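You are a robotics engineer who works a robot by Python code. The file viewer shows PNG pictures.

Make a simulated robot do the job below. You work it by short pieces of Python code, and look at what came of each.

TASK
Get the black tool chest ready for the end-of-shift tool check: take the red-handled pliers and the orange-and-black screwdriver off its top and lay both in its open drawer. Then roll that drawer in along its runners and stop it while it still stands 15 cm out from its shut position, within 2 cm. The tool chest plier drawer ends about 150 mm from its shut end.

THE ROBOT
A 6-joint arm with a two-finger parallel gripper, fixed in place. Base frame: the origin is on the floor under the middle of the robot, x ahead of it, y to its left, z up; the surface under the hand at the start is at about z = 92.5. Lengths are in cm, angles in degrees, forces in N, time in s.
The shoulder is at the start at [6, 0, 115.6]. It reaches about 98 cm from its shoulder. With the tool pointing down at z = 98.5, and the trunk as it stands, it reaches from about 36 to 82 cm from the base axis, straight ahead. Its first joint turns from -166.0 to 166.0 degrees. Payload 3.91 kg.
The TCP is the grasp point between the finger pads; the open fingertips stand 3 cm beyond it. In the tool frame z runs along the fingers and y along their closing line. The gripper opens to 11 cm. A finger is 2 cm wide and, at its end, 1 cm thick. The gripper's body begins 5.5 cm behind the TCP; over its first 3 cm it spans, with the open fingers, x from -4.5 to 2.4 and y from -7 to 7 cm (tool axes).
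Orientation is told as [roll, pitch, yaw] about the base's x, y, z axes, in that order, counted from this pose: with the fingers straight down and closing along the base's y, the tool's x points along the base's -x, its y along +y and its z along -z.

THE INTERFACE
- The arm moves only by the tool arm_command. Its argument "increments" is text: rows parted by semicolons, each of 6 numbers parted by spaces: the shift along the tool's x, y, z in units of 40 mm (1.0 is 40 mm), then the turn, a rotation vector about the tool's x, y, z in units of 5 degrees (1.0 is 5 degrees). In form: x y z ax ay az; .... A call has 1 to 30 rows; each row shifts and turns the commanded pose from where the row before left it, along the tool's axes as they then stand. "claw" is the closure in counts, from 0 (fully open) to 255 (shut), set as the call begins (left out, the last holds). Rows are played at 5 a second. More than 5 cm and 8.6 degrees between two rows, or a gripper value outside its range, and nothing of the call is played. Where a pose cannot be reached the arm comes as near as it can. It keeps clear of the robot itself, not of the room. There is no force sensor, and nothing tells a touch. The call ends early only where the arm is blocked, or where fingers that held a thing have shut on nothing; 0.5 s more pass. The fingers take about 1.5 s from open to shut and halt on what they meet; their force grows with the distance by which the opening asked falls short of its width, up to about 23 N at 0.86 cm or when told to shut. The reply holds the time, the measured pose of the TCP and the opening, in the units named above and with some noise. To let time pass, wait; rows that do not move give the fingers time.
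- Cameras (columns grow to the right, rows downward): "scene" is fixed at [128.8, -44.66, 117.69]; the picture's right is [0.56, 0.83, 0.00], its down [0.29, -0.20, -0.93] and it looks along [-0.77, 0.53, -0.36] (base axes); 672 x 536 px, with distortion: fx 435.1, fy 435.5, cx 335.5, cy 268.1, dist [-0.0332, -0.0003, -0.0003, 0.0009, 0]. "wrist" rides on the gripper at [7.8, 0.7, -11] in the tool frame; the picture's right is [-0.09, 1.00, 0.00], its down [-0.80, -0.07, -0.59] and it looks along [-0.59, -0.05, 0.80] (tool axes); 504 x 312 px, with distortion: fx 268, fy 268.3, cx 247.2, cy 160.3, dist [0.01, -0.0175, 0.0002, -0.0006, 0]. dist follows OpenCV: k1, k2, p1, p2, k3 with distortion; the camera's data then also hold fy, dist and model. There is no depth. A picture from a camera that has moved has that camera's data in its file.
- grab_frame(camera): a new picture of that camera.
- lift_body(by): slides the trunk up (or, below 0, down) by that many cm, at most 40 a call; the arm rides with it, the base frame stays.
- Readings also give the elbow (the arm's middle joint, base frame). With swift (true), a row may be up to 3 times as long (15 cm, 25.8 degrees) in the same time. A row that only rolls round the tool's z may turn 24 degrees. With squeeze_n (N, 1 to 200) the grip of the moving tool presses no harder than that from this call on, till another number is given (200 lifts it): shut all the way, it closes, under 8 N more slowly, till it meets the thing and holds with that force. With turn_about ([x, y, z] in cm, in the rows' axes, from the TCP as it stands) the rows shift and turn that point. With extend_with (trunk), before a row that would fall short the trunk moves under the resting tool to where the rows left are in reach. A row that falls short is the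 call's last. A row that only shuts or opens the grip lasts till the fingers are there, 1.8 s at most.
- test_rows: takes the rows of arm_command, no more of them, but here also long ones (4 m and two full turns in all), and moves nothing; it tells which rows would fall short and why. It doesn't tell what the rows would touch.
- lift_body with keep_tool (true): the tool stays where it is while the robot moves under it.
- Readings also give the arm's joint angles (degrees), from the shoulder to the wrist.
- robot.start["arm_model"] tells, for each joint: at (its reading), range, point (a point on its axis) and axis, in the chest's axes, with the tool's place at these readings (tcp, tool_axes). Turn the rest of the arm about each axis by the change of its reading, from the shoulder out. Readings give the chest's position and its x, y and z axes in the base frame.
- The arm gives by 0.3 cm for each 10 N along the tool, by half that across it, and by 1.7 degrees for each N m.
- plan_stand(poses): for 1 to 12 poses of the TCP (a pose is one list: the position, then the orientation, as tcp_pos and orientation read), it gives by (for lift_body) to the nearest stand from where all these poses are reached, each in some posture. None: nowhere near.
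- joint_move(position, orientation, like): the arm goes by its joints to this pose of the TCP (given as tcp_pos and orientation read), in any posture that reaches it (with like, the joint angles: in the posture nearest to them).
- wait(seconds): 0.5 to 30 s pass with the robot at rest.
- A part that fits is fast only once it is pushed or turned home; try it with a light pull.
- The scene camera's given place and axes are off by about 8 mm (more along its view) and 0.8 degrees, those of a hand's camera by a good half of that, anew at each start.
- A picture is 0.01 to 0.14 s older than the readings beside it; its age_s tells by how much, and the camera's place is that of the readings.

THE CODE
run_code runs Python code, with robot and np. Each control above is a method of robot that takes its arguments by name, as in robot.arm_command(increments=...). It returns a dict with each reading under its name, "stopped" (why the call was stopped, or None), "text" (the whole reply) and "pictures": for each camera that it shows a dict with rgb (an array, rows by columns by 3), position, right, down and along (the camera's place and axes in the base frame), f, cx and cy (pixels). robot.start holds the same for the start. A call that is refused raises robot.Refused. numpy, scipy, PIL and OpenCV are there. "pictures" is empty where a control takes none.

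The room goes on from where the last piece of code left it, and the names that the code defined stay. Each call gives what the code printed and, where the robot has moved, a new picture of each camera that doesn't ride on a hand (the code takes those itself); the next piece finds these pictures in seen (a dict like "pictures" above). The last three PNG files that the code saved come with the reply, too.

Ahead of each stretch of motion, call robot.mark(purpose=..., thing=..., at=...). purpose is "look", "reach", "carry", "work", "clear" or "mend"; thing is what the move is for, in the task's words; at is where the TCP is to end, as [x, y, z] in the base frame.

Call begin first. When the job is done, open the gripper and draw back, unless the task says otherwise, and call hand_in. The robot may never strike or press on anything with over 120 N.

Request:
begin()

```text
The code runs in /workdir/runs/start0.
time_s: 0.0
tcp_pos: [35.51, 36.27, 117.12]
orientation: [0.0, -0.1, -0.1]
finger_gap: 10.99
joint angles: [-50.8, 13.7, 0.0, 107.7, 0.0, 58.6, 50.8]
elbow: [14.14, 10.01, 153.51]
trunk travel left (down, up): [-58.1, 2.9]
chest position: [-0.0, -0.01, 115.47]
chest axes: [[1.0, -0.0003, -0.0001], [0.0003, 1.0, -0.0001], [0.0001, 0.0001, 1.0]]
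at 0 s; pictures: scene
```

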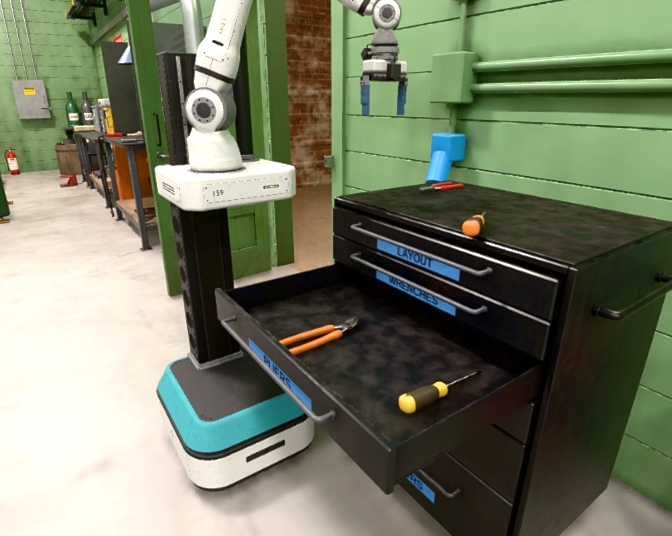

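```python
import cv2, json
from PIL import Image
print({k:v for k,v in robot.start.items() if k not in('pictures',)})
s=robot.grab_frame(camera="scene"); w=robot.grab_frame(camera="wrist")
S0=s['pictures']['scene']; W0=w['pictures']['wrist']
for P in (S0,W0): print({k:v for k,v in P.items() if k!='rgb'})
def save(P,name,sc=2,box=None):
    im=Image.fromarray(P['rgb'] if isinstance(P,dict) else P)
    if box: im=im.crop(box)
    im=im.resize((int(im.width*sc),int(im.height*sc)),Image.LANCZOS); im.save(name)
save(S0,'s0.png',2); save(W0,'w0.png',2)
```

```text
{'stopped': None, 'text': 'time_s: 0.0\ntcp_pos: [35.51, 36.27, 117.12]\norientation: [0.0, -0.1, -0.1]\nfinger_gap: 10.99\njoint angles: [-50.8, 13.7, 0.0, 107.7, 0.0, 58.6, 50.8]\nelbow: [14.14, 10.01, 153.51]\ntrunk travel left (down, up): [-58.1, 2.9]\nchest position: [-0.0, -0.01, 115.47]\nchest axes: [[1.0, -0.0003, -0.0001], [0.0003, 1.0, -0.0001], [0.0001, 0.0001, 1.0]]', 'time_s': 0.0, 'tcp_pos': [35.51, 36.27, 117.12], 'orientation': [0.0, -0.1, -0.1], 'finger_gap': 10.99, 'joint angles': [-50.8, 13.7, 0.0, 107.7, 0.0, 58.6, 50.8], 'elbow': [14.14, 10.01, 153.51], 'trunk travel left (down, up)': [-58.1, 2.9], 'chest position': [-0.0, -0.01, 115.47], 'chest axes': [[1.0, -0.0003, -0.0001], [0.0003, 1.0, -0.0001], [0.0001, 0.0001, 1.0]], 'arm_model': {'at': [-50.77, 13.71, 0.0, 107.66, -0.02, 58.63, 50.78], 'range': [[-164.0, 164.0], [-84.0, 118.0], [0.0, 0.0], [2.0, 147.0], [-164.0, 164.0], [-115.0, 115.0], [-172.0, 172.0]], 'point': [[5.99, -0.01, -15.98], [5.99, -0.01, 0.02], [7.79, 2.19, 11.67], [14.31, 10.18, 37.98], [21.95, 19.53, 35.05], [35.53, 36.17, 21.96], [35.54, 36.17, 14.96]], 'axis': [[0.0001, 0.0001, -1.0], [-0.7746, 0.6324, 0.0], [0.0, 0.0, 0.0], [-0.7746, 0.6324, 0.0], [0.5401, 0.6614, -0.5204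], [-0.7747, 0.6323, -0.0003], [0.0003, 0.0, -1.0]], 'slides': [False, False, False, False, False, False, False], 'tcp': [35.54, 36.17, 1.46], 'tool_axes': [[-1.0, 0.0, -0.0003], [0.0, 1.0, 0.0], [0.0003, 0.0, -1.0]]}}
{'position': array([128.8 , -44.66, 117.69]), 'right': array([0.5617, 0.8273, 0.    ]), 'down': array([ 0.2943, -0.1998, -0.9346]), 'along': array([-0.7732,  0.525 , -0.3557]), 'f': 435.1, 'cx': 335.5, 'cy': 268.1, 'fy': 435.5, 'dist': array([-0.0332, -0.0003, -0.0003,  0.0009,  0.    ]), 'model': 'radial', 'age_s': 0.062}
{'position': array([ 27.83,  36.88, 128.02]), 'right': array([0.0883, 0.9961, 0.001 ]), 'down': array([ 0.8003, -0.0716,  0.5953]), 'along': array([ 0.5929, -0.0517, -0.8036]), 'f': 268.0, 'cx': 247.2, 'cy': 160.3, 'fy': 268.3, 'dist': array([ 0.01  , -0.0175,  0.0002, -0.0006,  0.    ]), 'model': 'radial', 'age_s': 0.041}
at 0 s; pictures: s0.png, w0.png
```

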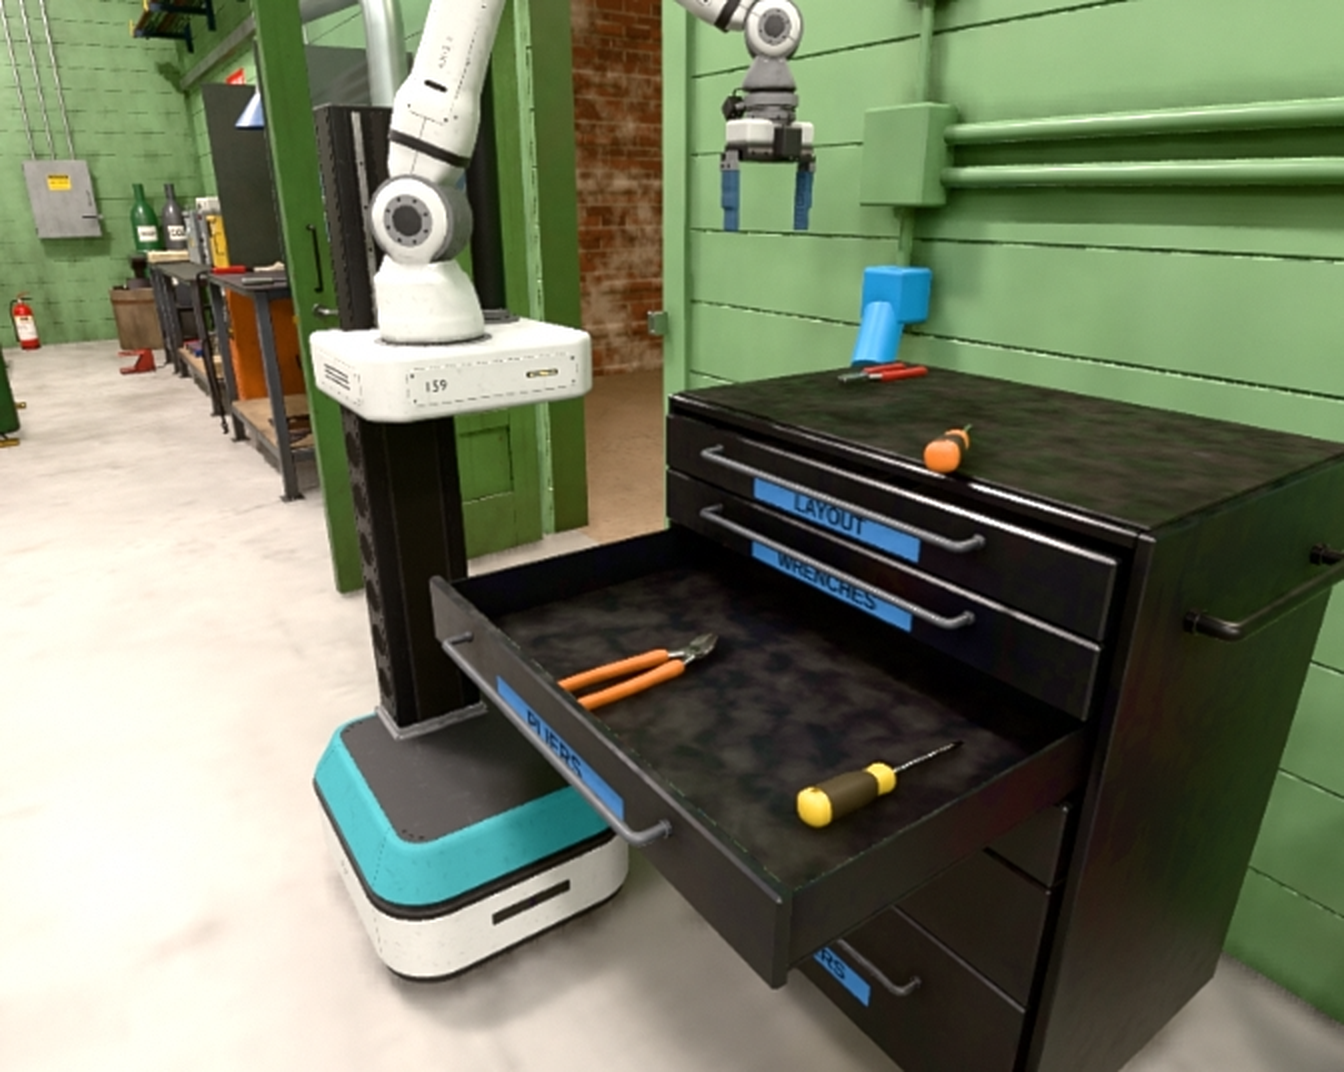

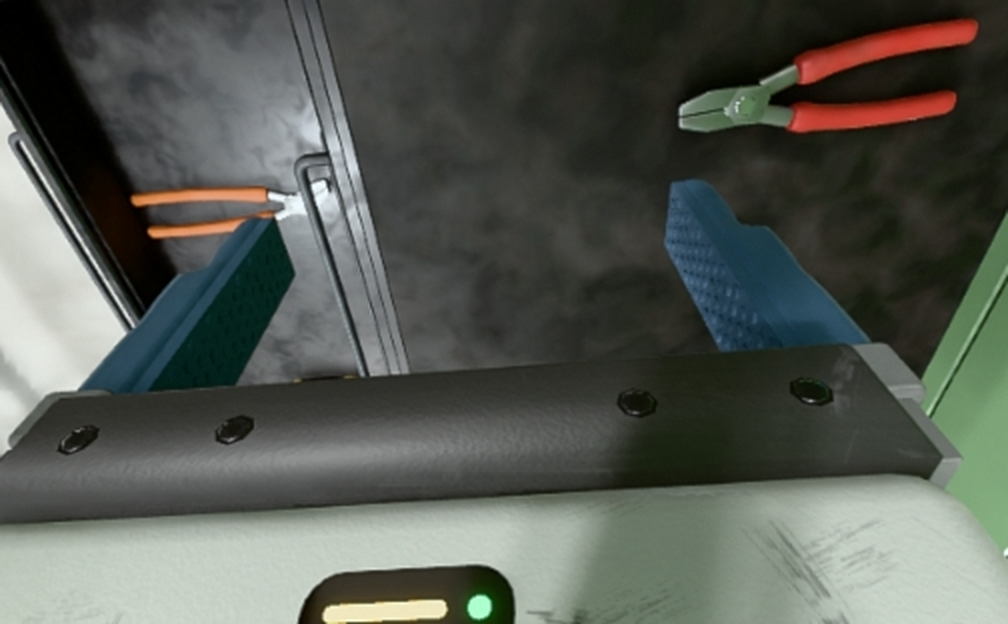

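```python
def K(P): return np.array([[P['f'],0,P['cx']],[0,P['fy'],P['cy']],[0,0,1.]])
def Rm(P): return np.array([P['right'],P['down'],P['along']]).T
def ray(P,uv):
    n=cv2.undistortPoints(np.array([[uv]],float),K(P),np.array(P['dist'],float))[0,0]
    d=Rm(P)@np.array([n[0],n[1],1]); return np.array(P['position'],float),d/np.linalg.norm(d)
def onz(P,uv,z):
    o,d=ray(P,uv); return o+d*(z-o[2])/d[2]
def onpl(P,uv,p0,n):
    o,d=ray(P,uv); return o+d*np.dot(np.array(p0)-o,n)/np.dot(d,n)
def tri(*a):
    A=np.zeros((3,3));b=np.zeros(3);rs=[]
    for P,uv in a:
        o,d=ray(P,uv);M=np.eye(3)-np.outer(d,d);A+=M;b+=M@o;rs.append((o,M))
    x=np.linalg.solve(A,b); return x.round(2),[round(float(np.linalg.norm(M@(x-o))),2) for o,M in rs]
def proj(P,X):
    X=np.atleast_2d(np.array(X,float)); Xc=(X-P['position'])@Rm(P)
    return cv2.projectPoints(Xc,np.zeros(3),np.zeros(3),K(P),np.array(P['dist'],float))[0][:,0]
def zoom(P,name,box,sc,gamma=1.0,step=10):
    a=P['rgb'][box[1]:box[3],box[0]:box[2]]
    a=(255*(a/255.)**gamma).astype(np.uint8)
    a=cv2.resize(a,None,fx=sc,fy=sc,interpolation=cv2.INTER_CUBIC).copy()
    for u in range((box[0]//step+1)*step,box[2],step):
        x=int((u-box[0]+.5)*sc); cv2.line(a,(x,0),(x,8),(255,255,0),1); cv2.putText(a,str(u),(x-12,20),0,0.4,(255,255,0),1)
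    for v in range((box[1]//step+1)*step,box[3],step):
        y=int((v-box[1]+.5)*sc); cv2.line(a,(0,y),(8,y),(255,255,0),1); cv2.putText(a,str(v),(10,y+4),0,0.4,(255,255,0),1)
    for u in range((box[0]//step+1)*step,box[2],step):
      for v in range((box[1]//step+1)*step,box[3],step):
        cv2.circle(a,(int((u-box[0]+.5)*sc),int((v-box[1]+.5)*sc)),1,(0,255,255),-1)
    Image.fromarray(a).save(name)
zoom(S0,'a.png',(400,160,520,250),10,0.7)
zoom(S0,'b.png',(200,180,400,380),6,0.55,20)
zoom(S0,'c.png',(300,240,600,520),4,0.55,20)
```

```text
at 0 s; pictures: a.png, b.png, c.png
```

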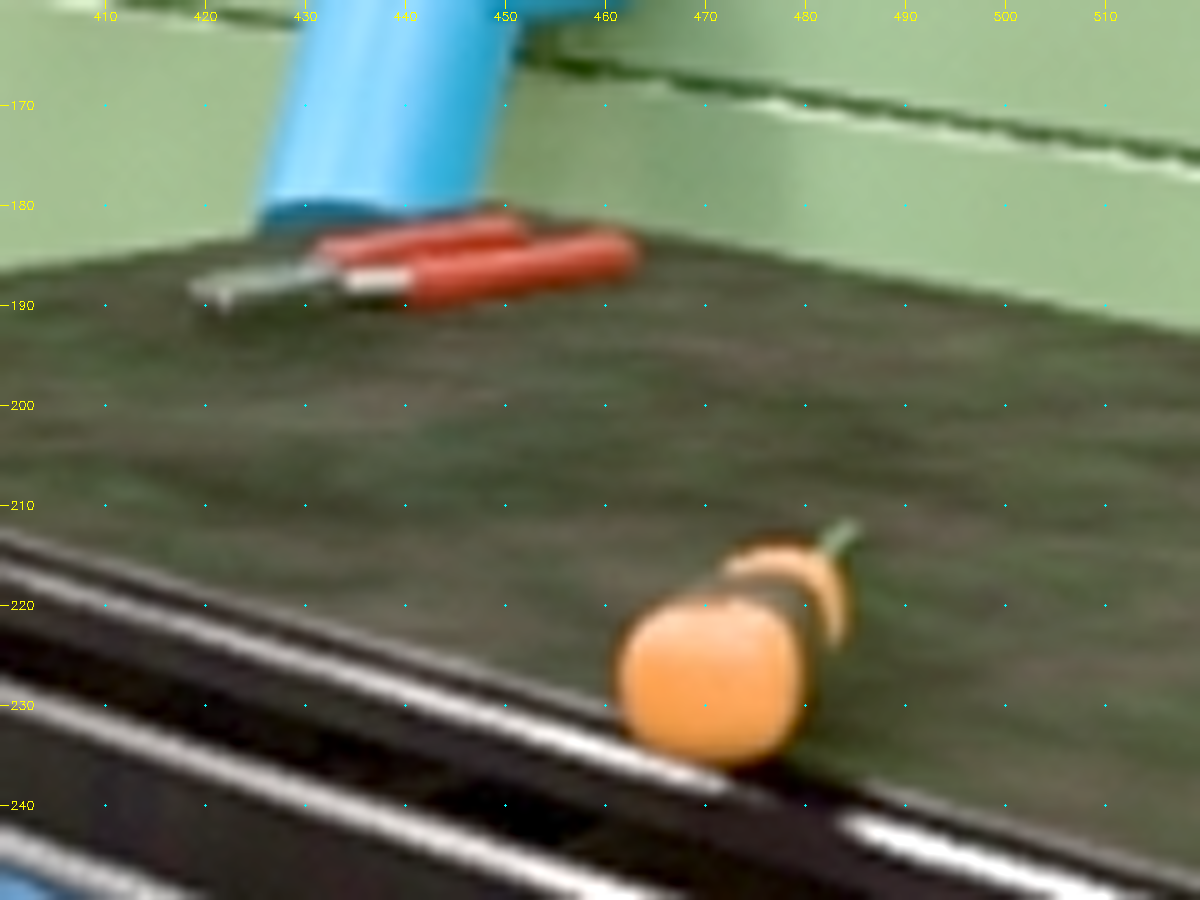

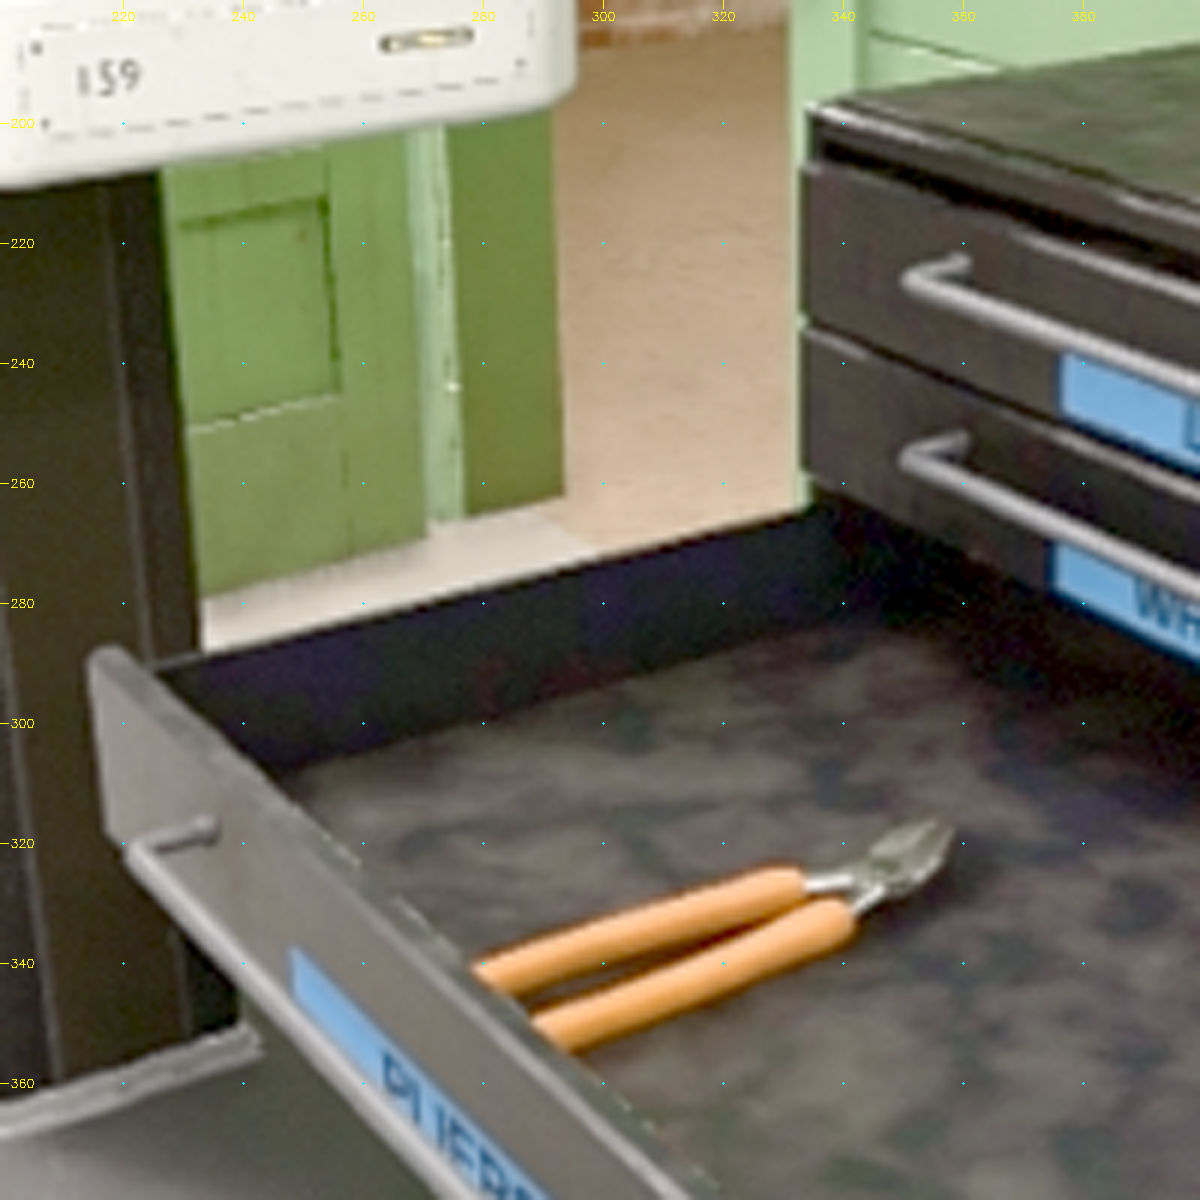

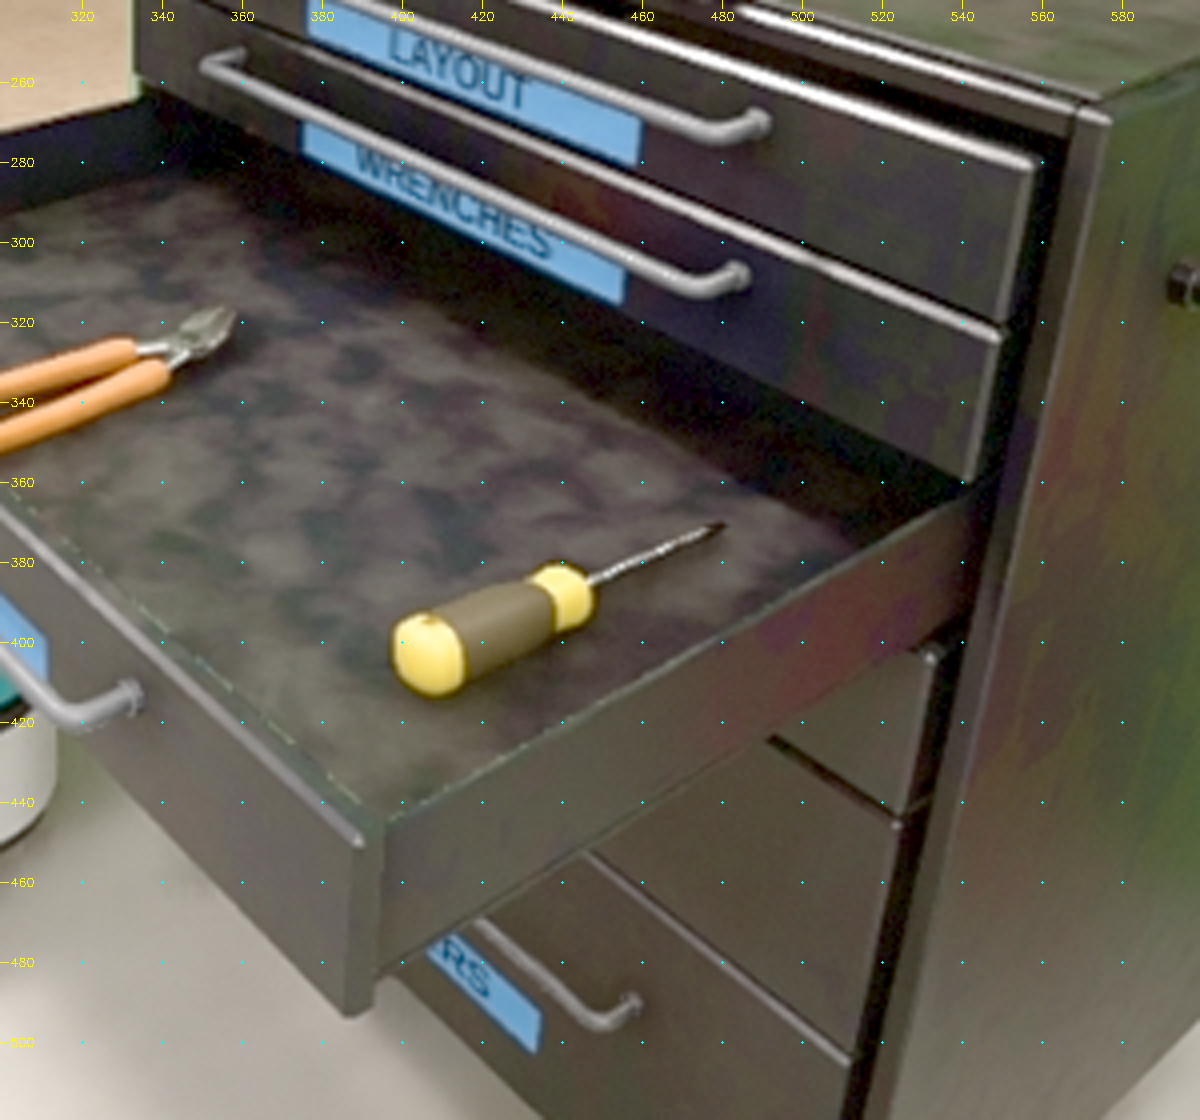

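```python
zoom(W0,'a.png',(320,0,504,100),7,0.7)
zoom(W0,'b.png',(0,0,220,200),6,0.6,20)
print('plier tip',tri((S0,(420,189)),(W0,(340,58))))
print('plier h1 end',tri((S0,(450.5,182.5)),(W0,(487,15))))
print('plier h2 end',tri((S0,(462,185)),(W0,(476,51))))
print('orange tip',tri((S0,(357,317.5)),(W0,(164,93))))
print('orange sleeve',tri((S0,(332,326.5)),(W0,(133,97))))
print('top handle corner',tri((S0,(351,226)),(W0,(150,80))))
print('drawer handle corner',tri((S0,(222,322)),(W0,(6,69))))
for n,uv in dict(FL=(335,197.5),FR=(575,268),BL=(452,180.5),BR=(672,221),sd0=(470.5,227.5),sd1=(478,220),sd2=(485,212)).items():
    print(n,onz(S0,uv,92.5).round(1),onz(S0,uv,94).round(1))
for n,uv in dict(tip=(340,58),h1=(487,15),h2=(476,51),piv=(371,53),e0=(151,0),e1=(198,186)).items(): print(n,onz(W0,uv,92.5).round(1),onz(W0,uv,93.2).round(1))
print(proj(S0,[[35.51,36.27-6,114.12],[35.51,36.27+6,114.12]]))
zoom(S0,'c.png',(340,20,440,130),10,0.8)
```

```text
plier tip (array([38.04, 47.12, 94.28]), [0.31, 0.31])
plier h1 end (array([34.77, 63.48, 94.12]), [0.13, 0.13])
plier h2 end (array([38.9 , 64.05, 93.85]), [0.06, 0.06])
orange tip (array([51.03, 14.88, 67.18]), [0.17, 0.17])
orange sleeve (array([51.37,  7.14, 67.12]), [0.21, 0.21])
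top handle corner (array([40.8 , 20.47, 87.68]), [0.43, 0.43])
drawer handle corner (array([ 41.3 , -16.28,  70.7 ]), [0.35, 0.35])
FL [27.4 24.  92.5] [33.4 19.9 94. ]
FR [96.1 25.1 92.5] [98.1 20.9 94. ]
BL [26.1 74.  92.5] [32.2 66.9 94. ]
BR [92.6 74.8 92.5] [94.8 67.7 94. ]
sd0 [70.  30.5 92.5] [73.5 26.1 94. ]
sd1 [66.7 37.1 92.5] [70.4 32.3 94. ]
sd2 [62.6 45.  92.5] [66.5 39.7 94. ]
tip [38.8 47.9 92.5] [38.6 47.7 93.2]
h1 [35.2 64.9 92.5] [35.  64.3 93.2]
h2 [39.4 65.2 92.5] [39.2 64.6 93.2]
piv [38.5 51.8 92.5] [38.3 51.5 93.2]
e0 [30.4 25.7 92.5] [30.3 25.9 93.2]
e1 [58.9 25.4 92.5] [58.3 25.6 93.2]
[[372.41201378 117.66979989]
 [406.57545564 116.97380543]]
at 0 s; pictures: a.png, b.png, c.png
```

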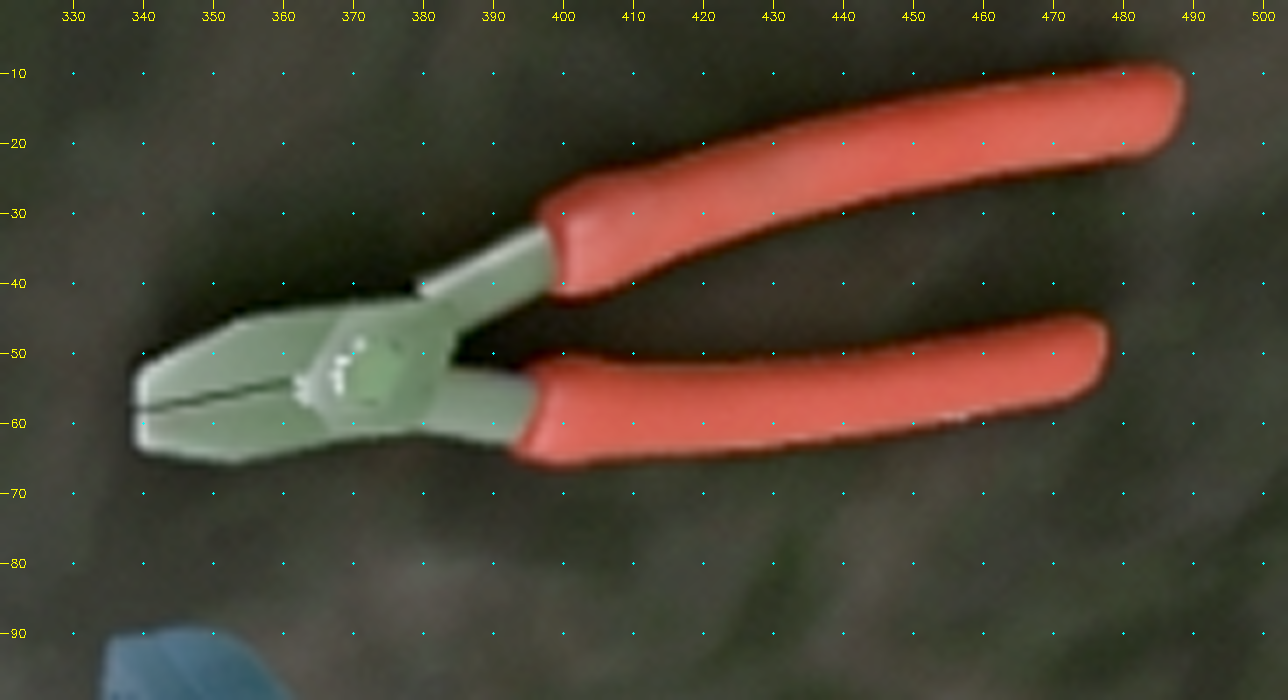

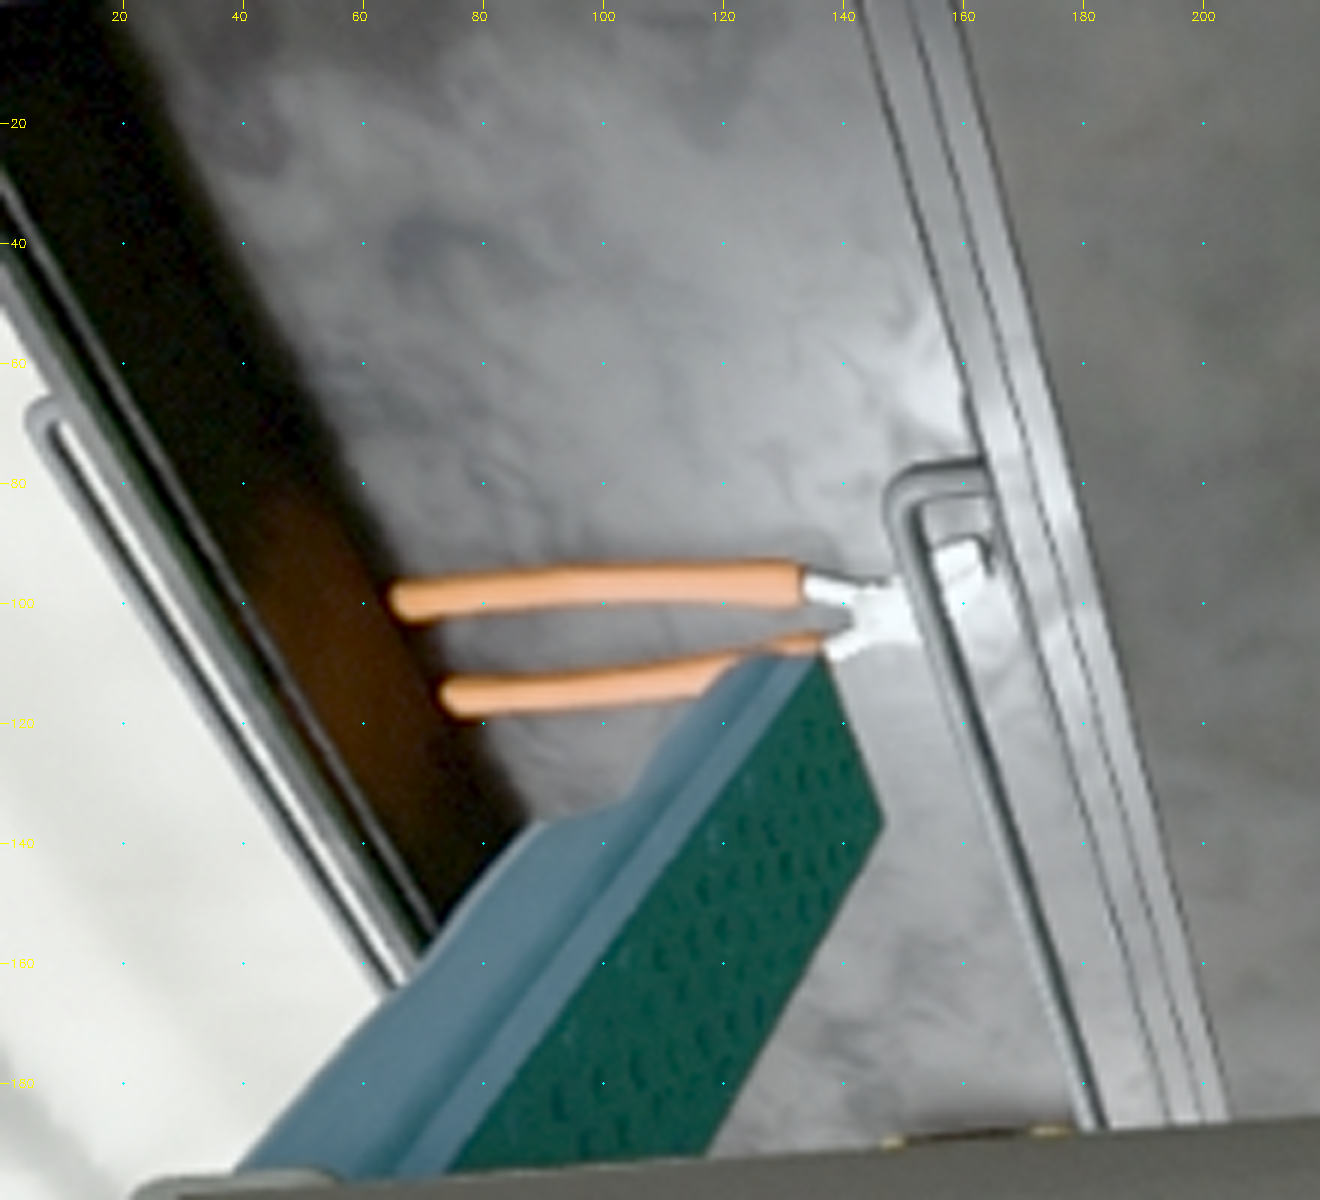

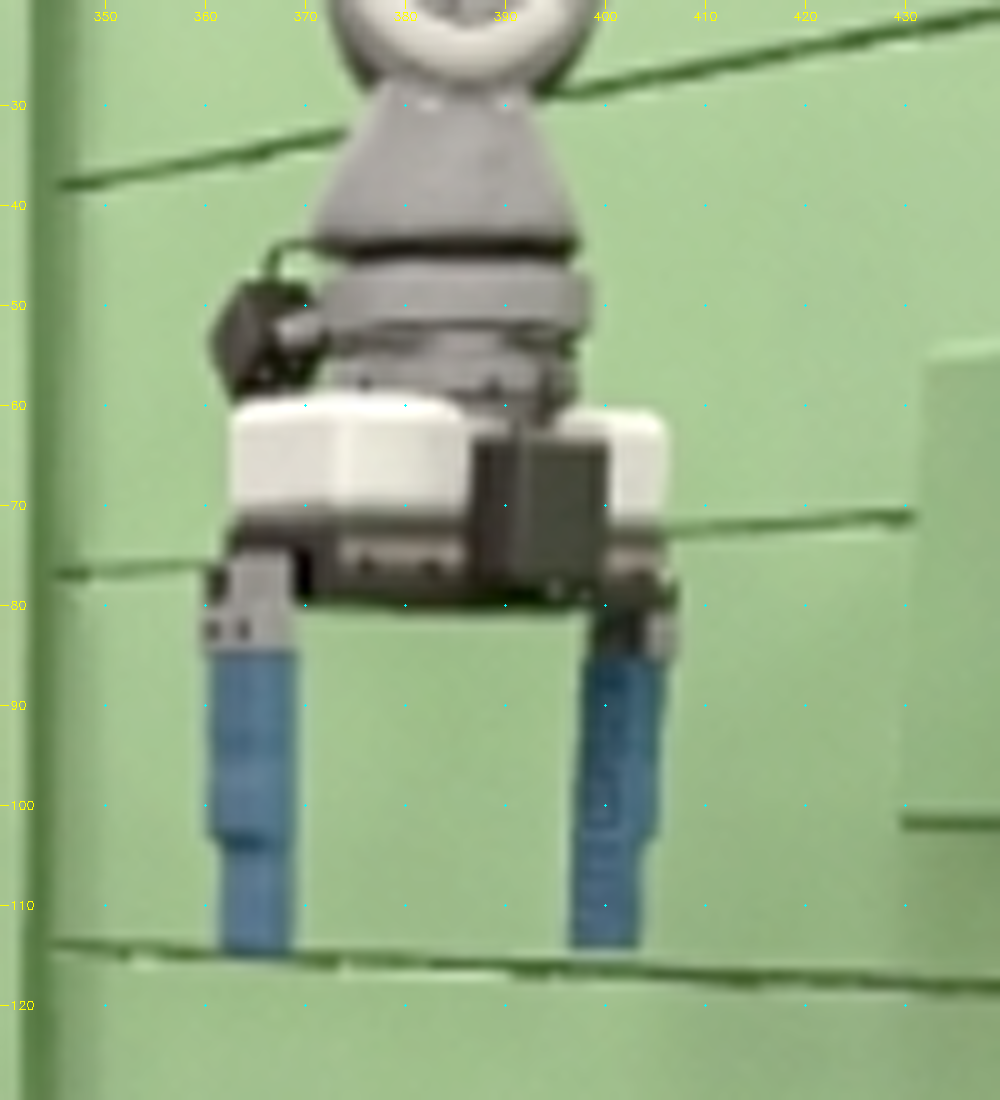

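```python
from scipy.spatial.transform import Rotation as Rot, Slerp
from scipy.optimize import least_squares
def adj(P,p):
    Q=dict(P); R=Rm(P)@Rot.from_rotvec(np.radians(p[3:6])).as_matrix()
    Q['position']=np.array(P['position'])+Rm(P)@p[:3]; Q['right'],Q['down'],Q['along']=R.T; return Q
zoom(S0,'a.png',(170,70,250,150),10,0.8)
print(proj(S0,[[6+0.7746*t,-0.6324*t,115.5] for t in (0,5,8)]))
known=[([35.51,36.2-6,114.05],(365.2,115)),([35.51,36.2+6,114.05],(399.9,114.4))]
pairs=[((420,189),(340,58)),((450.5,182.5),(487,15)),((462,185),(476,51)),((357,317.5),(164,92)),((333,326.5),(133,97)),((351.5,226),(150,81)),((222,322),(6,69))]
def res(p):
    Q=adj(S0,p[:6]);Wq=adj(W0,p[6:]); r=list(p[:3]/0.6)+list(p[3:6]/0.6)+list(p[6:9]/0.3)+list(p[9:]/0.35)
    for X,uv in known: r+=list((proj(Q,X)[0]-uv)/0.5)
    for a,b in pairs:
        o1,d1=ray(Q,a);o2,d2=ray(Wq,b);n=np.cross(d1,d2);r.append(np.dot(o1-o2,n)/np.linalg.norm(n)/0.3)
    return r
o=least_squares(res,np.zeros(12)+1e-3,diff_step=None,x_scale=1,jac='3-point');print(o.x.round(2),np.round(o.fun,1))
Sc=adj(S0,o.x[:6]);Wc=adj(W0,o.x[6:])
for a,b in pairs: print(tri((Sc,a),(Wc,b)))
for n,uv in dict(FL=(335,197.5),FR=(575,268),BL=(452,180.5),BR=(672,221),sd0=(470.5,227.5),sd1=(478,220),sd2=(485,212)).items():
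    print(n,onz(Sc,uv,92.5).round(1),onz(Sc,uv,94).round(1))
print(proj(W0,[[35.51+a,36.27+b,114.12] for a in(-1,1) for b in (-5.5,5.5)]))
zoom(W0,'b.png',(100,80,400,200),4,0.6,20)
```

```text
[[219.45996769 111.97951176]
 [213.11604116 112.36784594]
 [209.05891747 112.61744714]]
[ 0.34  0.22  0.17 -0.17  0.47  0.69  0.26  0.25 -0.02 -0.28  0.23  0.06] [ 0.6  0.4  0.3 -0.3  0.8  1.1  0.9  0.8 -0.1 -0.8  0.7  0.2  0.7  0.3
 -0.2 -0.5  0.1 -0.2 -0.2 -0.5 -0.7 -0.3  0.9]
(array([39.01, 48.12, 93.31]), [0.01, 0.01])
(array([35.54, 65.22, 92.9 ]), [0.04, 0.04])
(array([39.8 , 65.71, 92.67]), [0.03, 0.03])
(array([51.77, 15.38, 66.7 ]), [0.08, 0.08])
(array([52.31,  7.67, 66.85]), [0.11, 0.11])
(array([41.88, 20.97, 87.26]), [0.05, 0.05])
(array([ 41.98, -15.59,  70.72]), [0.14, 0.14])
FL [30.8 23.6 92.5] [36.7 19.5 94. ]
FR [98.  23.4 92.5] [99.9 19.3 94. ]
BL [31.7 70.5 92.5] [37.5 63.6 94. ]
BR [95.7 69.8 92.5] [97.7 63.  94. ]
sd0 [72.8 29.  92.5] [76.2 24.6 94. ]
sd1 [69.8 35.3 92.5] [73.3 30.5 94. ]
sd2 [66.  42.8 92.5] [69.7 37.5 94. ]
[[151.42977431 116.97290748]
 [345.35758955 101.13919344]
 [161.135794   145.92173269]
 [341.05142009 132.26170346]]
at 0 s; pictures: a.png, b.png
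```

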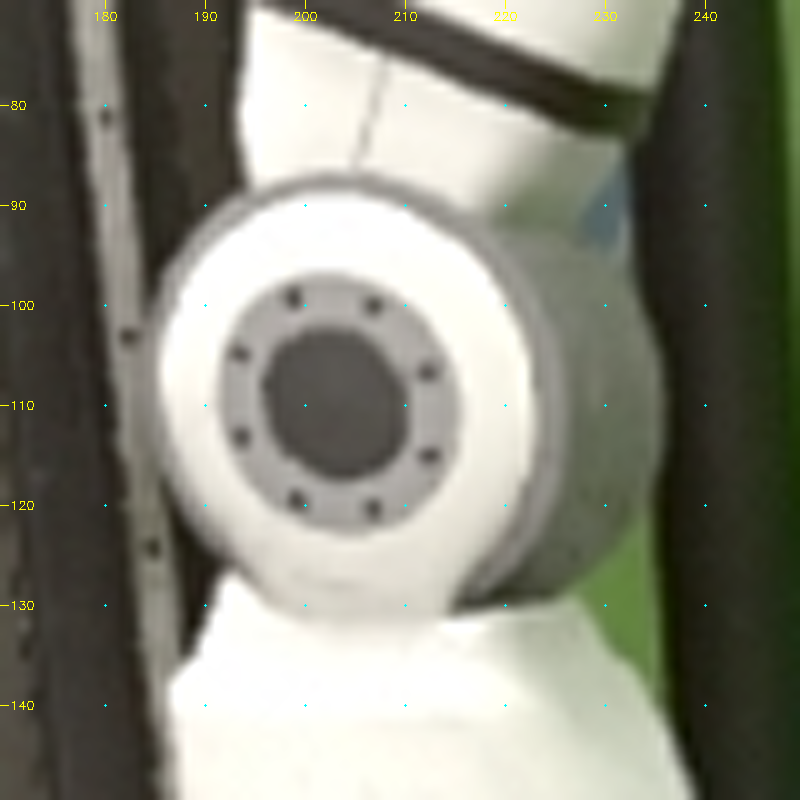

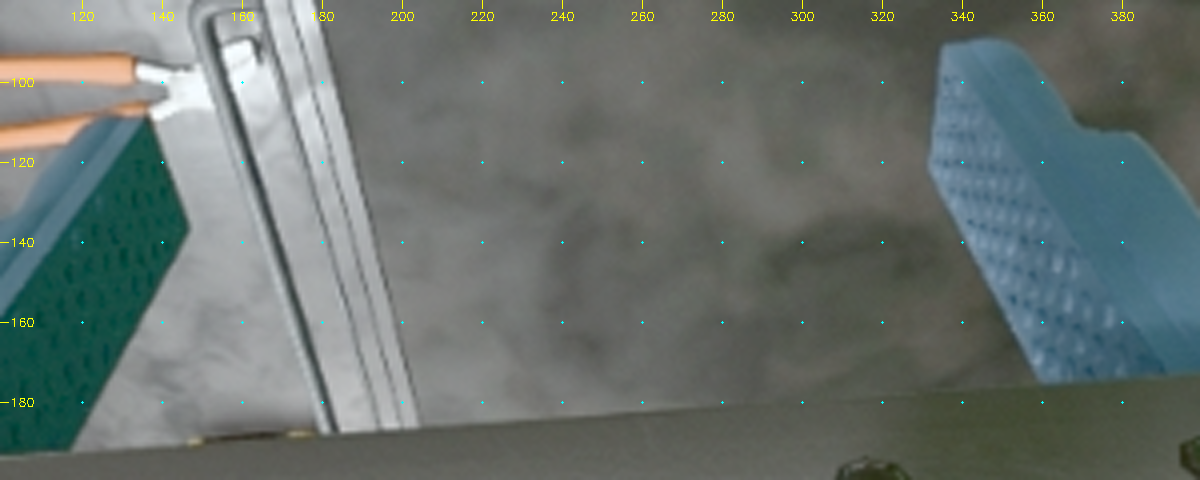

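```python
def grab(cam,n=6):
    rs=[robot.grab_frame(camera=cam) for _ in range(n)]
    Ps=[r['pictures'][cam] for r in rs]
    Q=dict(Ps[0]); Q['rgb']=np.mean([p['rgb'] for p in Ps],0).round().astype(np.uint8)
    for k in('position','right','down','along'): Q[k]=np.mean([p[k] for p in Ps],0)
    if 'tcp_pos' in rs[0]:
        Q['tcp']=np.mean([r['tcp_pos'] for r in rs],0); Q['ori']=np.mean([r['orientation'] for r in rs],0); Q['gap']=np.mean([r['finger_gap'] for r in rs])
        Q['tsd']=np.std([r['tcp_pos'] for r in rs],0)
    Q['psd']=np.std([p['position'] for p in Ps],0); Q['t']=rs[-1].get('time_s')
    return Q
W0=grab('wrist');S0=grab('scene')
print({k:v for k,v in W0.items() if k!='rgb'})
zoom(W0,'a.png',(110,90,170,150),14,0.6,10)
zoom(W0,'b.png',(310,75,370,135),14,0.6,10)
```

```text
{'position': array([ 27.83,  36.88, 128.02]), 'right': array([0.0883, 0.9961, 0.001 ]), 'down': array([ 0.8003, -0.0716,  0.5953]), 'along': array([ 0.5929, -0.0517, -0.8036]), 'f': 268.0, 'cx': 247.2, 'cy': 160.3, 'fy': 268.3, 'dist': array([ 0.01  , -0.0175,  0.0002, -0.0006,  0.    ]), 'model': 'radial', 'age_s': 0.041, 'psd': array([3.55271368e-15, 0.00000000e+00, 0.00000000e+00]), 't': None}
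at 0 s; pictures: a.png, b.png
```

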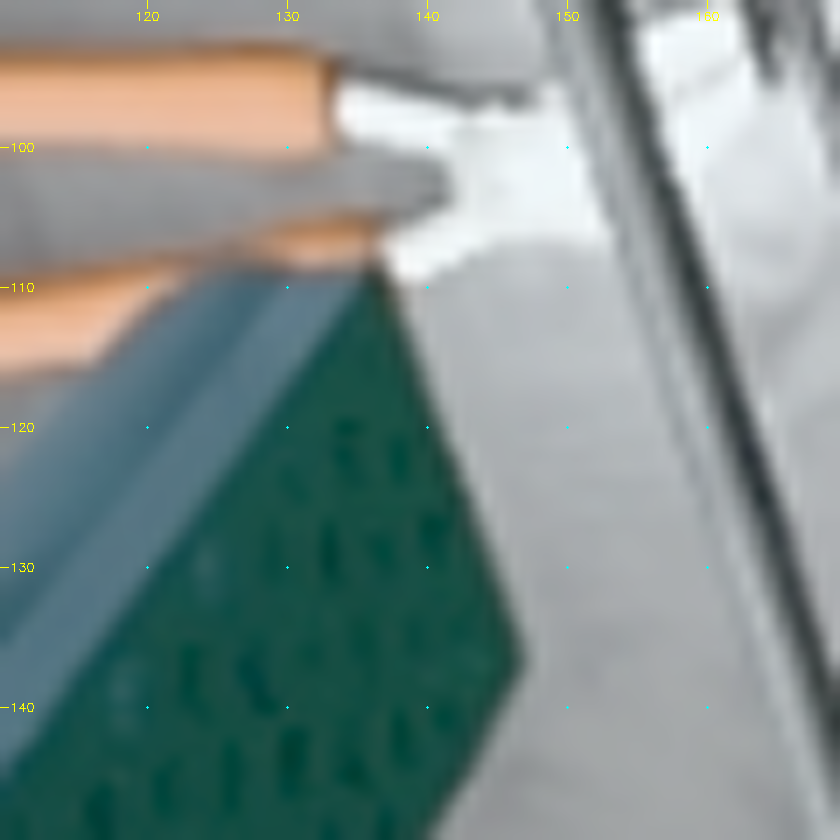

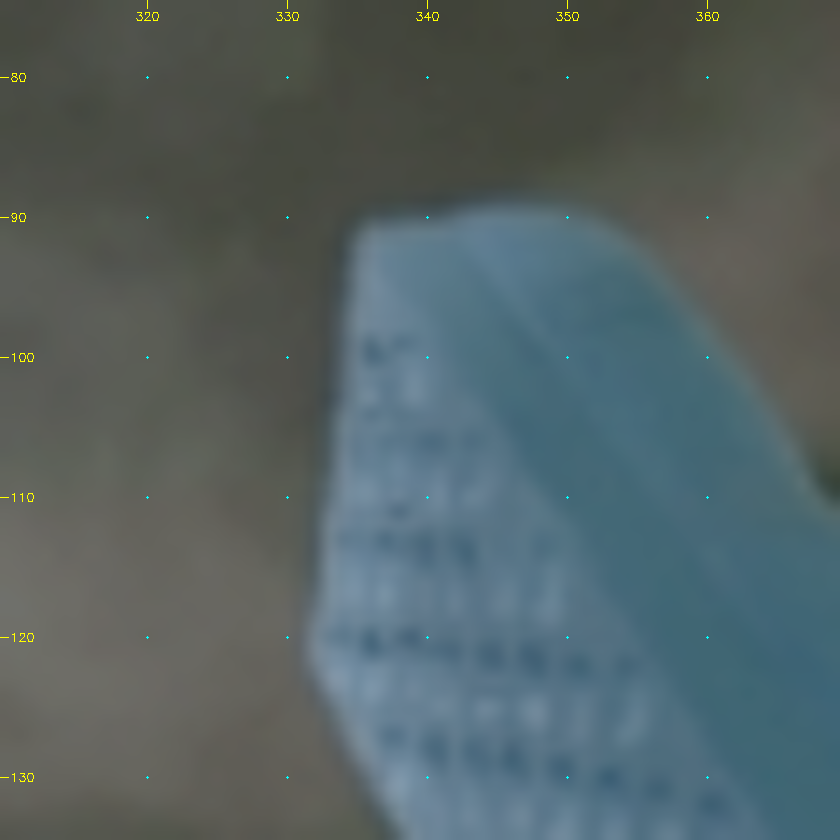

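```python
R0=np.diag([-1.,1,-1])
def Rtool(ori): return Rot.from_euler('xyz',ori,degrees=True).as_matrix()@R0
Rt0=Rtool([0,-0.05,-0.05])
WT=dict(W0); WT['position']=np.array([7.8,0.7,-11.0]); WT['right'],WT['down'],WT['along']=(Rt0.T@Rm(W0)).T
print(Rt0.T@(W0['position']-np.array(robot.start['tcp_pos'])),Rm(WT).T)
WT['position']=np.array([7.75,0.66,-10.96])
ftips=[([1,-5.5,3],(136.4,108.3)),([-1,-5.5,3],(147.1,136.7)),([1,5.5,3],(334.9,90.2)),([-1,5.5,3],(331.3,121.6))]
tcp0=np.array([35.55,36.22,117.07])
known=[(tcp0+[0,-6.1,-3],(365.2,115)),(tcp0+[0,6.1,-3],(399.9,114.4))]
def res(p):
    Q=adj(S0,p[:6]);Wq=adj(W0,p[6:12]);Wt=adj(WT,p[6:12]); r=list(p[:3]/0.7)+list(p[3:6]/0.7)+list(p[6:9]/0.4)+list(p[9:12]/0.4)
    for X,uv in known: r+=list((proj(Q,X)[0]-uv)/0.5)
    for X,uv in ftips: r+=list((proj(Wt,X)[0]-uv)/0.8)
    r+=list((proj(Q,[6+0.7746*(7+p[12]),-0.6324*(7+p[12]),115.55])[0]-(203.1,109.8))/0.5)+[p[12]/1.5]
    for a,b in pairs:
        o1,d1=ray(Q,a);o2,d2=ray(Wq,b);n=np.cross(d1,d2);r.append(np.dot(o1-o2,n)/np.linalg.norm(n)/0.3)
    return r
o=least_squares(res,np.zeros(13)+1e-3,jac='3-point');print(o.x.round(2),np.round(o.fun,1))
ps,pw=o.x[:6],o.x[6:12]
Sc=adj(S0,ps);Wc=adj(W0,pw)
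for a,b in pairs: print(tri((Sc,a),(Wc,b)))
for n,uv in dict(FL=(335,197.5),FR=(575,268),BL=(452,180.5),BR=(672,221),sd0=(470.5,227.5),sd1=(478,220),sd2=(485,212)).items():
    print(n,onz(Sc,uv,92.5).round(1),onz(Sc,uv,94).round(1))
for n,uv in dict(tip=(339,58),h1=(487,15),h2=(476,50),piv=(372,52),s1=(397,35),s2=(395,58),e0=(151,0),e1=(198,186),m0=(158,0),m1=(205,185)).items(): print(n,onz(Wc,uv,92.5).round(1),onz(Wc,uv,93.2).round(1))
```

```text
[  7.67101443   0.6032977  -10.90669838] [[-8.74315446e-02  9.96176677e-01 -9.23701945e-04]
 [-8.00881370e-01 -7.09015793e-02 -5.94601326e-01]
 [-5.92243392e-01 -5.11825775e-02  8.04117136e-01]]
[ 0.31  0.28  0.06 -0.19  0.65  0.3   0.63  0.47  0.45 -0.3   0.06  0.28
 -0.15] [ 0.4  0.4  0.1 -0.3  0.9  0.4  1.6  1.2  1.1 -0.7  0.2  0.7 -0.1  0.1
  0.1 -0.1  0.  -1.4  0.6  0.9 -0.2 -0.4 -0.2  1.1 -0.  -0.1 -0.1  0.6
 -0.1 -0.2 -0.5 -0.7  0.4  0.9]
(array([39.37, 48.2 , 93.48]), [0.09, 0.09])
(array([36.05, 65.06, 93.19]), [0.01, 0.01])
(array([40.26, 65.56, 92.96]), [0.03, 0.03])
(array([52.08, 15.66, 66.66]), [0.07, 0.07])
(array([52.6 ,  7.95, 66.77]), [0.1, 0.1])
(array([42.17, 21.22, 87.22]), [0.06, 0.06])
(array([ 42.23, -15.35,  70.46]), [0.13, 0.13])
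FL [31.2 23.6 92.5] [37.1 19.5 94. ]
FR [97.9 24.2 92.5] [99.8 20.  94. ]
BL [31.1 71.6 92.5] [37.  64.6 94. ]
BR [95.3 72.3 92.5] [97.3 65.3 94. ]
sd0 [72.6 29.6 92.5] [76.  25.2 94. ]
sd1 [69.5 36.  92.5] [73.1 31.2 94. ]
sd2 [65.7 43.6 92.5] [69.5 38.3 94. ]
tip [39.7 48.5 92.5] [39.5 48.2 93.2]
h1 [36.2 65.6 92.5] [36.  65.  93.2]
h2 [40.3 65.8 92.5] [40.  65.3 93.2]
piv [39.4 52.6 92.5] [39.2 52.3 93.2]
s1 [37.6 55.3 92.5] [37.4 54.9 93.2]
s2 [40.4 55.7 92.5] [40.2 55.3 93.2]
e0 [31.2 26.4 92.5] [31.2 26.6 93.2]
e1 [59.8 26.  92.5] [59.2 26.2 93.2]
m0 [31.3 27.2 92.5] [31.3 27.4 93.2]
m1 [59.7 27.2 92.5] [59.1 27.4 93.2]
at 0 s; pictures: none, as the robot has not moved
```

```python
for n,uv,z in [('ysd butt',(406,403),67.7),('ysd front',(441,389),67.5),('ysd tip',(480,371),66.8),('or h1',(279,342),66.8),('or h2',(290,351),66.8),('or s2',(340,332),66.8),('floorL0',(248,308),66),('floorL1',(338,284),66)]:
    print(n,onz(Sc,uv,z).round(1))
for uv in [(66,100),(74,116)]: print(onz(Wc,uv,66.8).round(1))
for z in (73,74,75):
    print(z,[onz(Sc,uv,z).round(1) for uv in [(215,289),(389,449),(396,444),(541,362),(226,291),(333,264)]])
for y in (23,24,25):
    print(y,[onpl(Sc,uv,[0,y,0],[0,1,0]).round(1) for uv in [(556,281),(548,324),(541,360),(531,404),(524,445),(333,233),(333,258)]])
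print(onpl(Sc,(317,420),[0,-15.35,0],[0,1,0]),onpl(Sc,(222,322),[0,-15.35,0],[0,1,0]))
poses=[[38.75,56.5,95.8,0,0,95],[64,5,69.4,0,0,90],[74,29,96,0,0,115],[73,2,69.5,0,0,90],[64,-15.4,72,0,0,0],[64,6,72,0,0,0]]
print(robot.plan_stand(poses=poses))
```

```text
ysd butt [84.5  1.7 67.7]
ysd front [85.1 10.  67.5]
ysd tip [85.  21.7 66.8]
or h1 [51.7 -6.1 66.8]
or h2 [56.4 -5.9 66.8]
or s2 [55.9  7.8 66.8]
floorL0 [30.2 -4.  66. ]
floorL1 [30.7 25.  66. ]
[51.8 -8.6 66.8]
[56.1 -8.7 66.8]
73 [array([ 28.8, -11.9,  73. ]), array([ 95.1, -11.9,  73. ]), array([ 94.9, -10.5,  73. ]), array([95.1, 25. , 73. ]), array([ 31.6, -10. ,  73. ]), array([31.1, 22.9, 73. ])]
74 [array([ 31.1, -12.6,  74. ]), array([ 95.9, -12.6,  74. ]), array([ 95.7, -11.2,  74. ]), array([95.8, 23.5, 74. ]), array([ 33.8, -10.8,  74. ]), array([33.3, 21.4, 74. ])]
75 [array([ 33.3, -13.3,  75. ]), array([ 96.6, -13.4,  75. ]), array([ 96.5, -12. ,  75. ]), array([96.6, 21.9, 75. ]), array([ 36. , -11.6,  75. ]), array([35.5, 19.9, 75. ])]
23 [array([95.9, 23. , 89.8]), array([96. , 23. , 81.9]), array([96. , 23. , 74.7]), array([95.8, 23. , 65. ]), array([96.1, 23. , 55.4]), array([31. , 23. , 82.4]), array([31. , 23. , 74.8])]
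24 [array([95.4, 24. , 89.4]), array([95.5, 24. , 81.3]), array([95.5, 24. , 74. ]), array([95.3, 24. , 64.2]), array([95.6, 24. , 54.5]), array([29.6, 24. , 81.8]), array([29.5, 24. , 74.2])]
25 [array([94.9, 25. , 89. ]), array([95. , 25. , 80.8]), array([95. , 25. , 73.4]), array([94.8, 25. , 63.4]), array([95.1, 25. , 53.6]), array([28.1, 25. , 81.3]), array([28.1, 25. , 73.6])]
[ 82.14353437 -15.35        70.64381893] [ 41.89123447 -15.35        70.37821937]
{'stopped': None, 'text': 'by: None', 'by': None, 'pictures': {}}
at 0 s; pictures: scene
```

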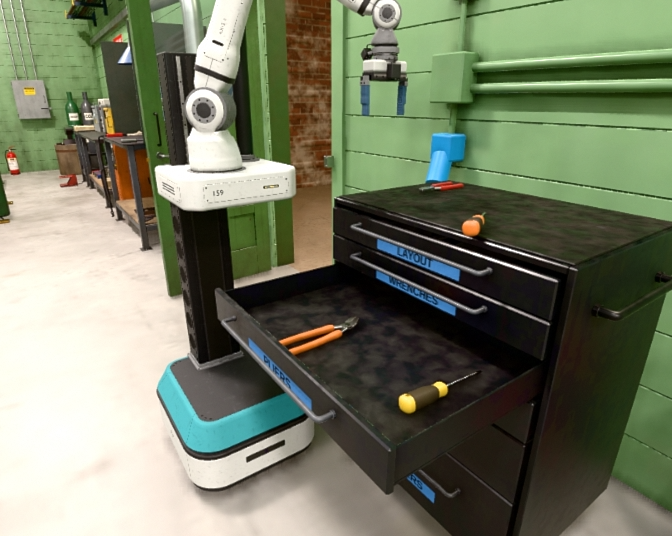

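```python
for p in poses+[[74,29,104,0,0,115],[74,15,102,0,0,100],[42,3,69.3,0,0,90],[68,2,69.5,0,0,90]]:
    print(p,robot.plan_stand(poses=[p])['text'])
am=robot.start['arm_model']
def fk(q):
    T=np.eye(4)
    for i in range(7):
        ax=np.array(am['axis'][i]); 
        if np.linalg.norm(ax)<.5: continue
        R=Rot.from_rotvec(ax/np.linalg.norm(ax)*np.radians(q[i]-am['at'][i])).as_matrix();p=np.array(am['point'][i])
        M=np.eye(4);M[:3,:3]=R;M[:3,3]=p-R@p;T=T@M
    return T[:3,:3]@am['tcp']+T[:3,3],T[:3,:3]@np.array(am['tool_axes']).T
def ik(p,R,q0=None,h=115.6):
    q0=np.array(am['at'] if q0 is None else q0,float); idx=[0,1,3,4,5,6]
    def f(x):
        q=np.zeros(7);q[idx]=x;pp,RR=fk(q);return np.r_[pp+[0,0,h]-p,20*Rot.from_matrix(RR.T@R).as_rotvec()]
    rg=np.array(am['range'])[idx]
    o=least_squares(f,np.clip(q0[idx],rg[:,0]+.1,rg[:,1]-.1),bounds=(rg[:,0],rg[:,1]));q=np.zeros(7);q[idx]=o.x
    return q.round(1),round(float(np.linalg.norm(o.fun)),2)
for p in poses+[[42,3,69.3,0,0,90],[68,2,69.5,0,0,90]]: print(p,ik(np.array(p[:3]),Rtool(p[3:])))
```

```text
[38.75, 56.5, 95.8, 0, 0, 95] by: 0.0
[64, 5, 69.4, 0, 0, 90] by: -10.0
[74, 29, 96, 0, 0, 115] by: None
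[73, 2, 69.5, 0, 0, 90] by: -20.0
[64, -15.4, 72, 0, 0, 0] by: -10.0
[64, 6, 72, 0, 0, 0] by: -10.0
[74, 29, 104, 0, 0, 115] by: None
[74, 15, 102, 0, 0, 100] by: 0.0
[42, 3, 69.3, 0, 0, 90] by: 0.0
[68, 2, 69.5, 0, 0, 90] by: -20.0
[38.75, 56.5, 95.8, 0, 0, 95] (array([-59.9,  53. ,   0. ,  76.1,  -0. ,  50.9, -35.1]), 0.0)
[64, 5, 69.4, 0, 0, 90] (array([ -4.9,  75.3,   0. ,  80.6,  -0. ,  24.1, -85. ]), 0.0)
[74, 29, 96, 0, 0, 115] (array([-23.1,  67.5,   0. ,  45.5,  -0. ,  67.1, -91.9]), 0.0)
[73, 2, 69.5, 0, 0, 90] (array([ -1.7,  84.5,   0. ,  55.1,  -0. ,  40.4, -88.3]), 0.0)
[64, -15.4, 72, 0, 0, 0] (array([ 14.9,  73.4,   0. ,  78.8,  -0. ,  27.8, -14.8]), 0.0)
[64, 6, 72, 0, 0, 0] (array([-5.9, 72. ,  0. , 82.9, -0. , 25.1,  5.9]), 0.0)
[42, 3, 69.3, 0, 0, 90] (array([ -4.8,  68.3,   0. , 121.3,   0. ,  -9.6, -85.3]), 0.0)
[68, 2, 69.5, 0, 0, 90] (array([ -1.9,  78.5,   0. ,  70.9,  -0. ,  30.6, -88.1]), 0.0)
at 0 s; pictures: scene
```

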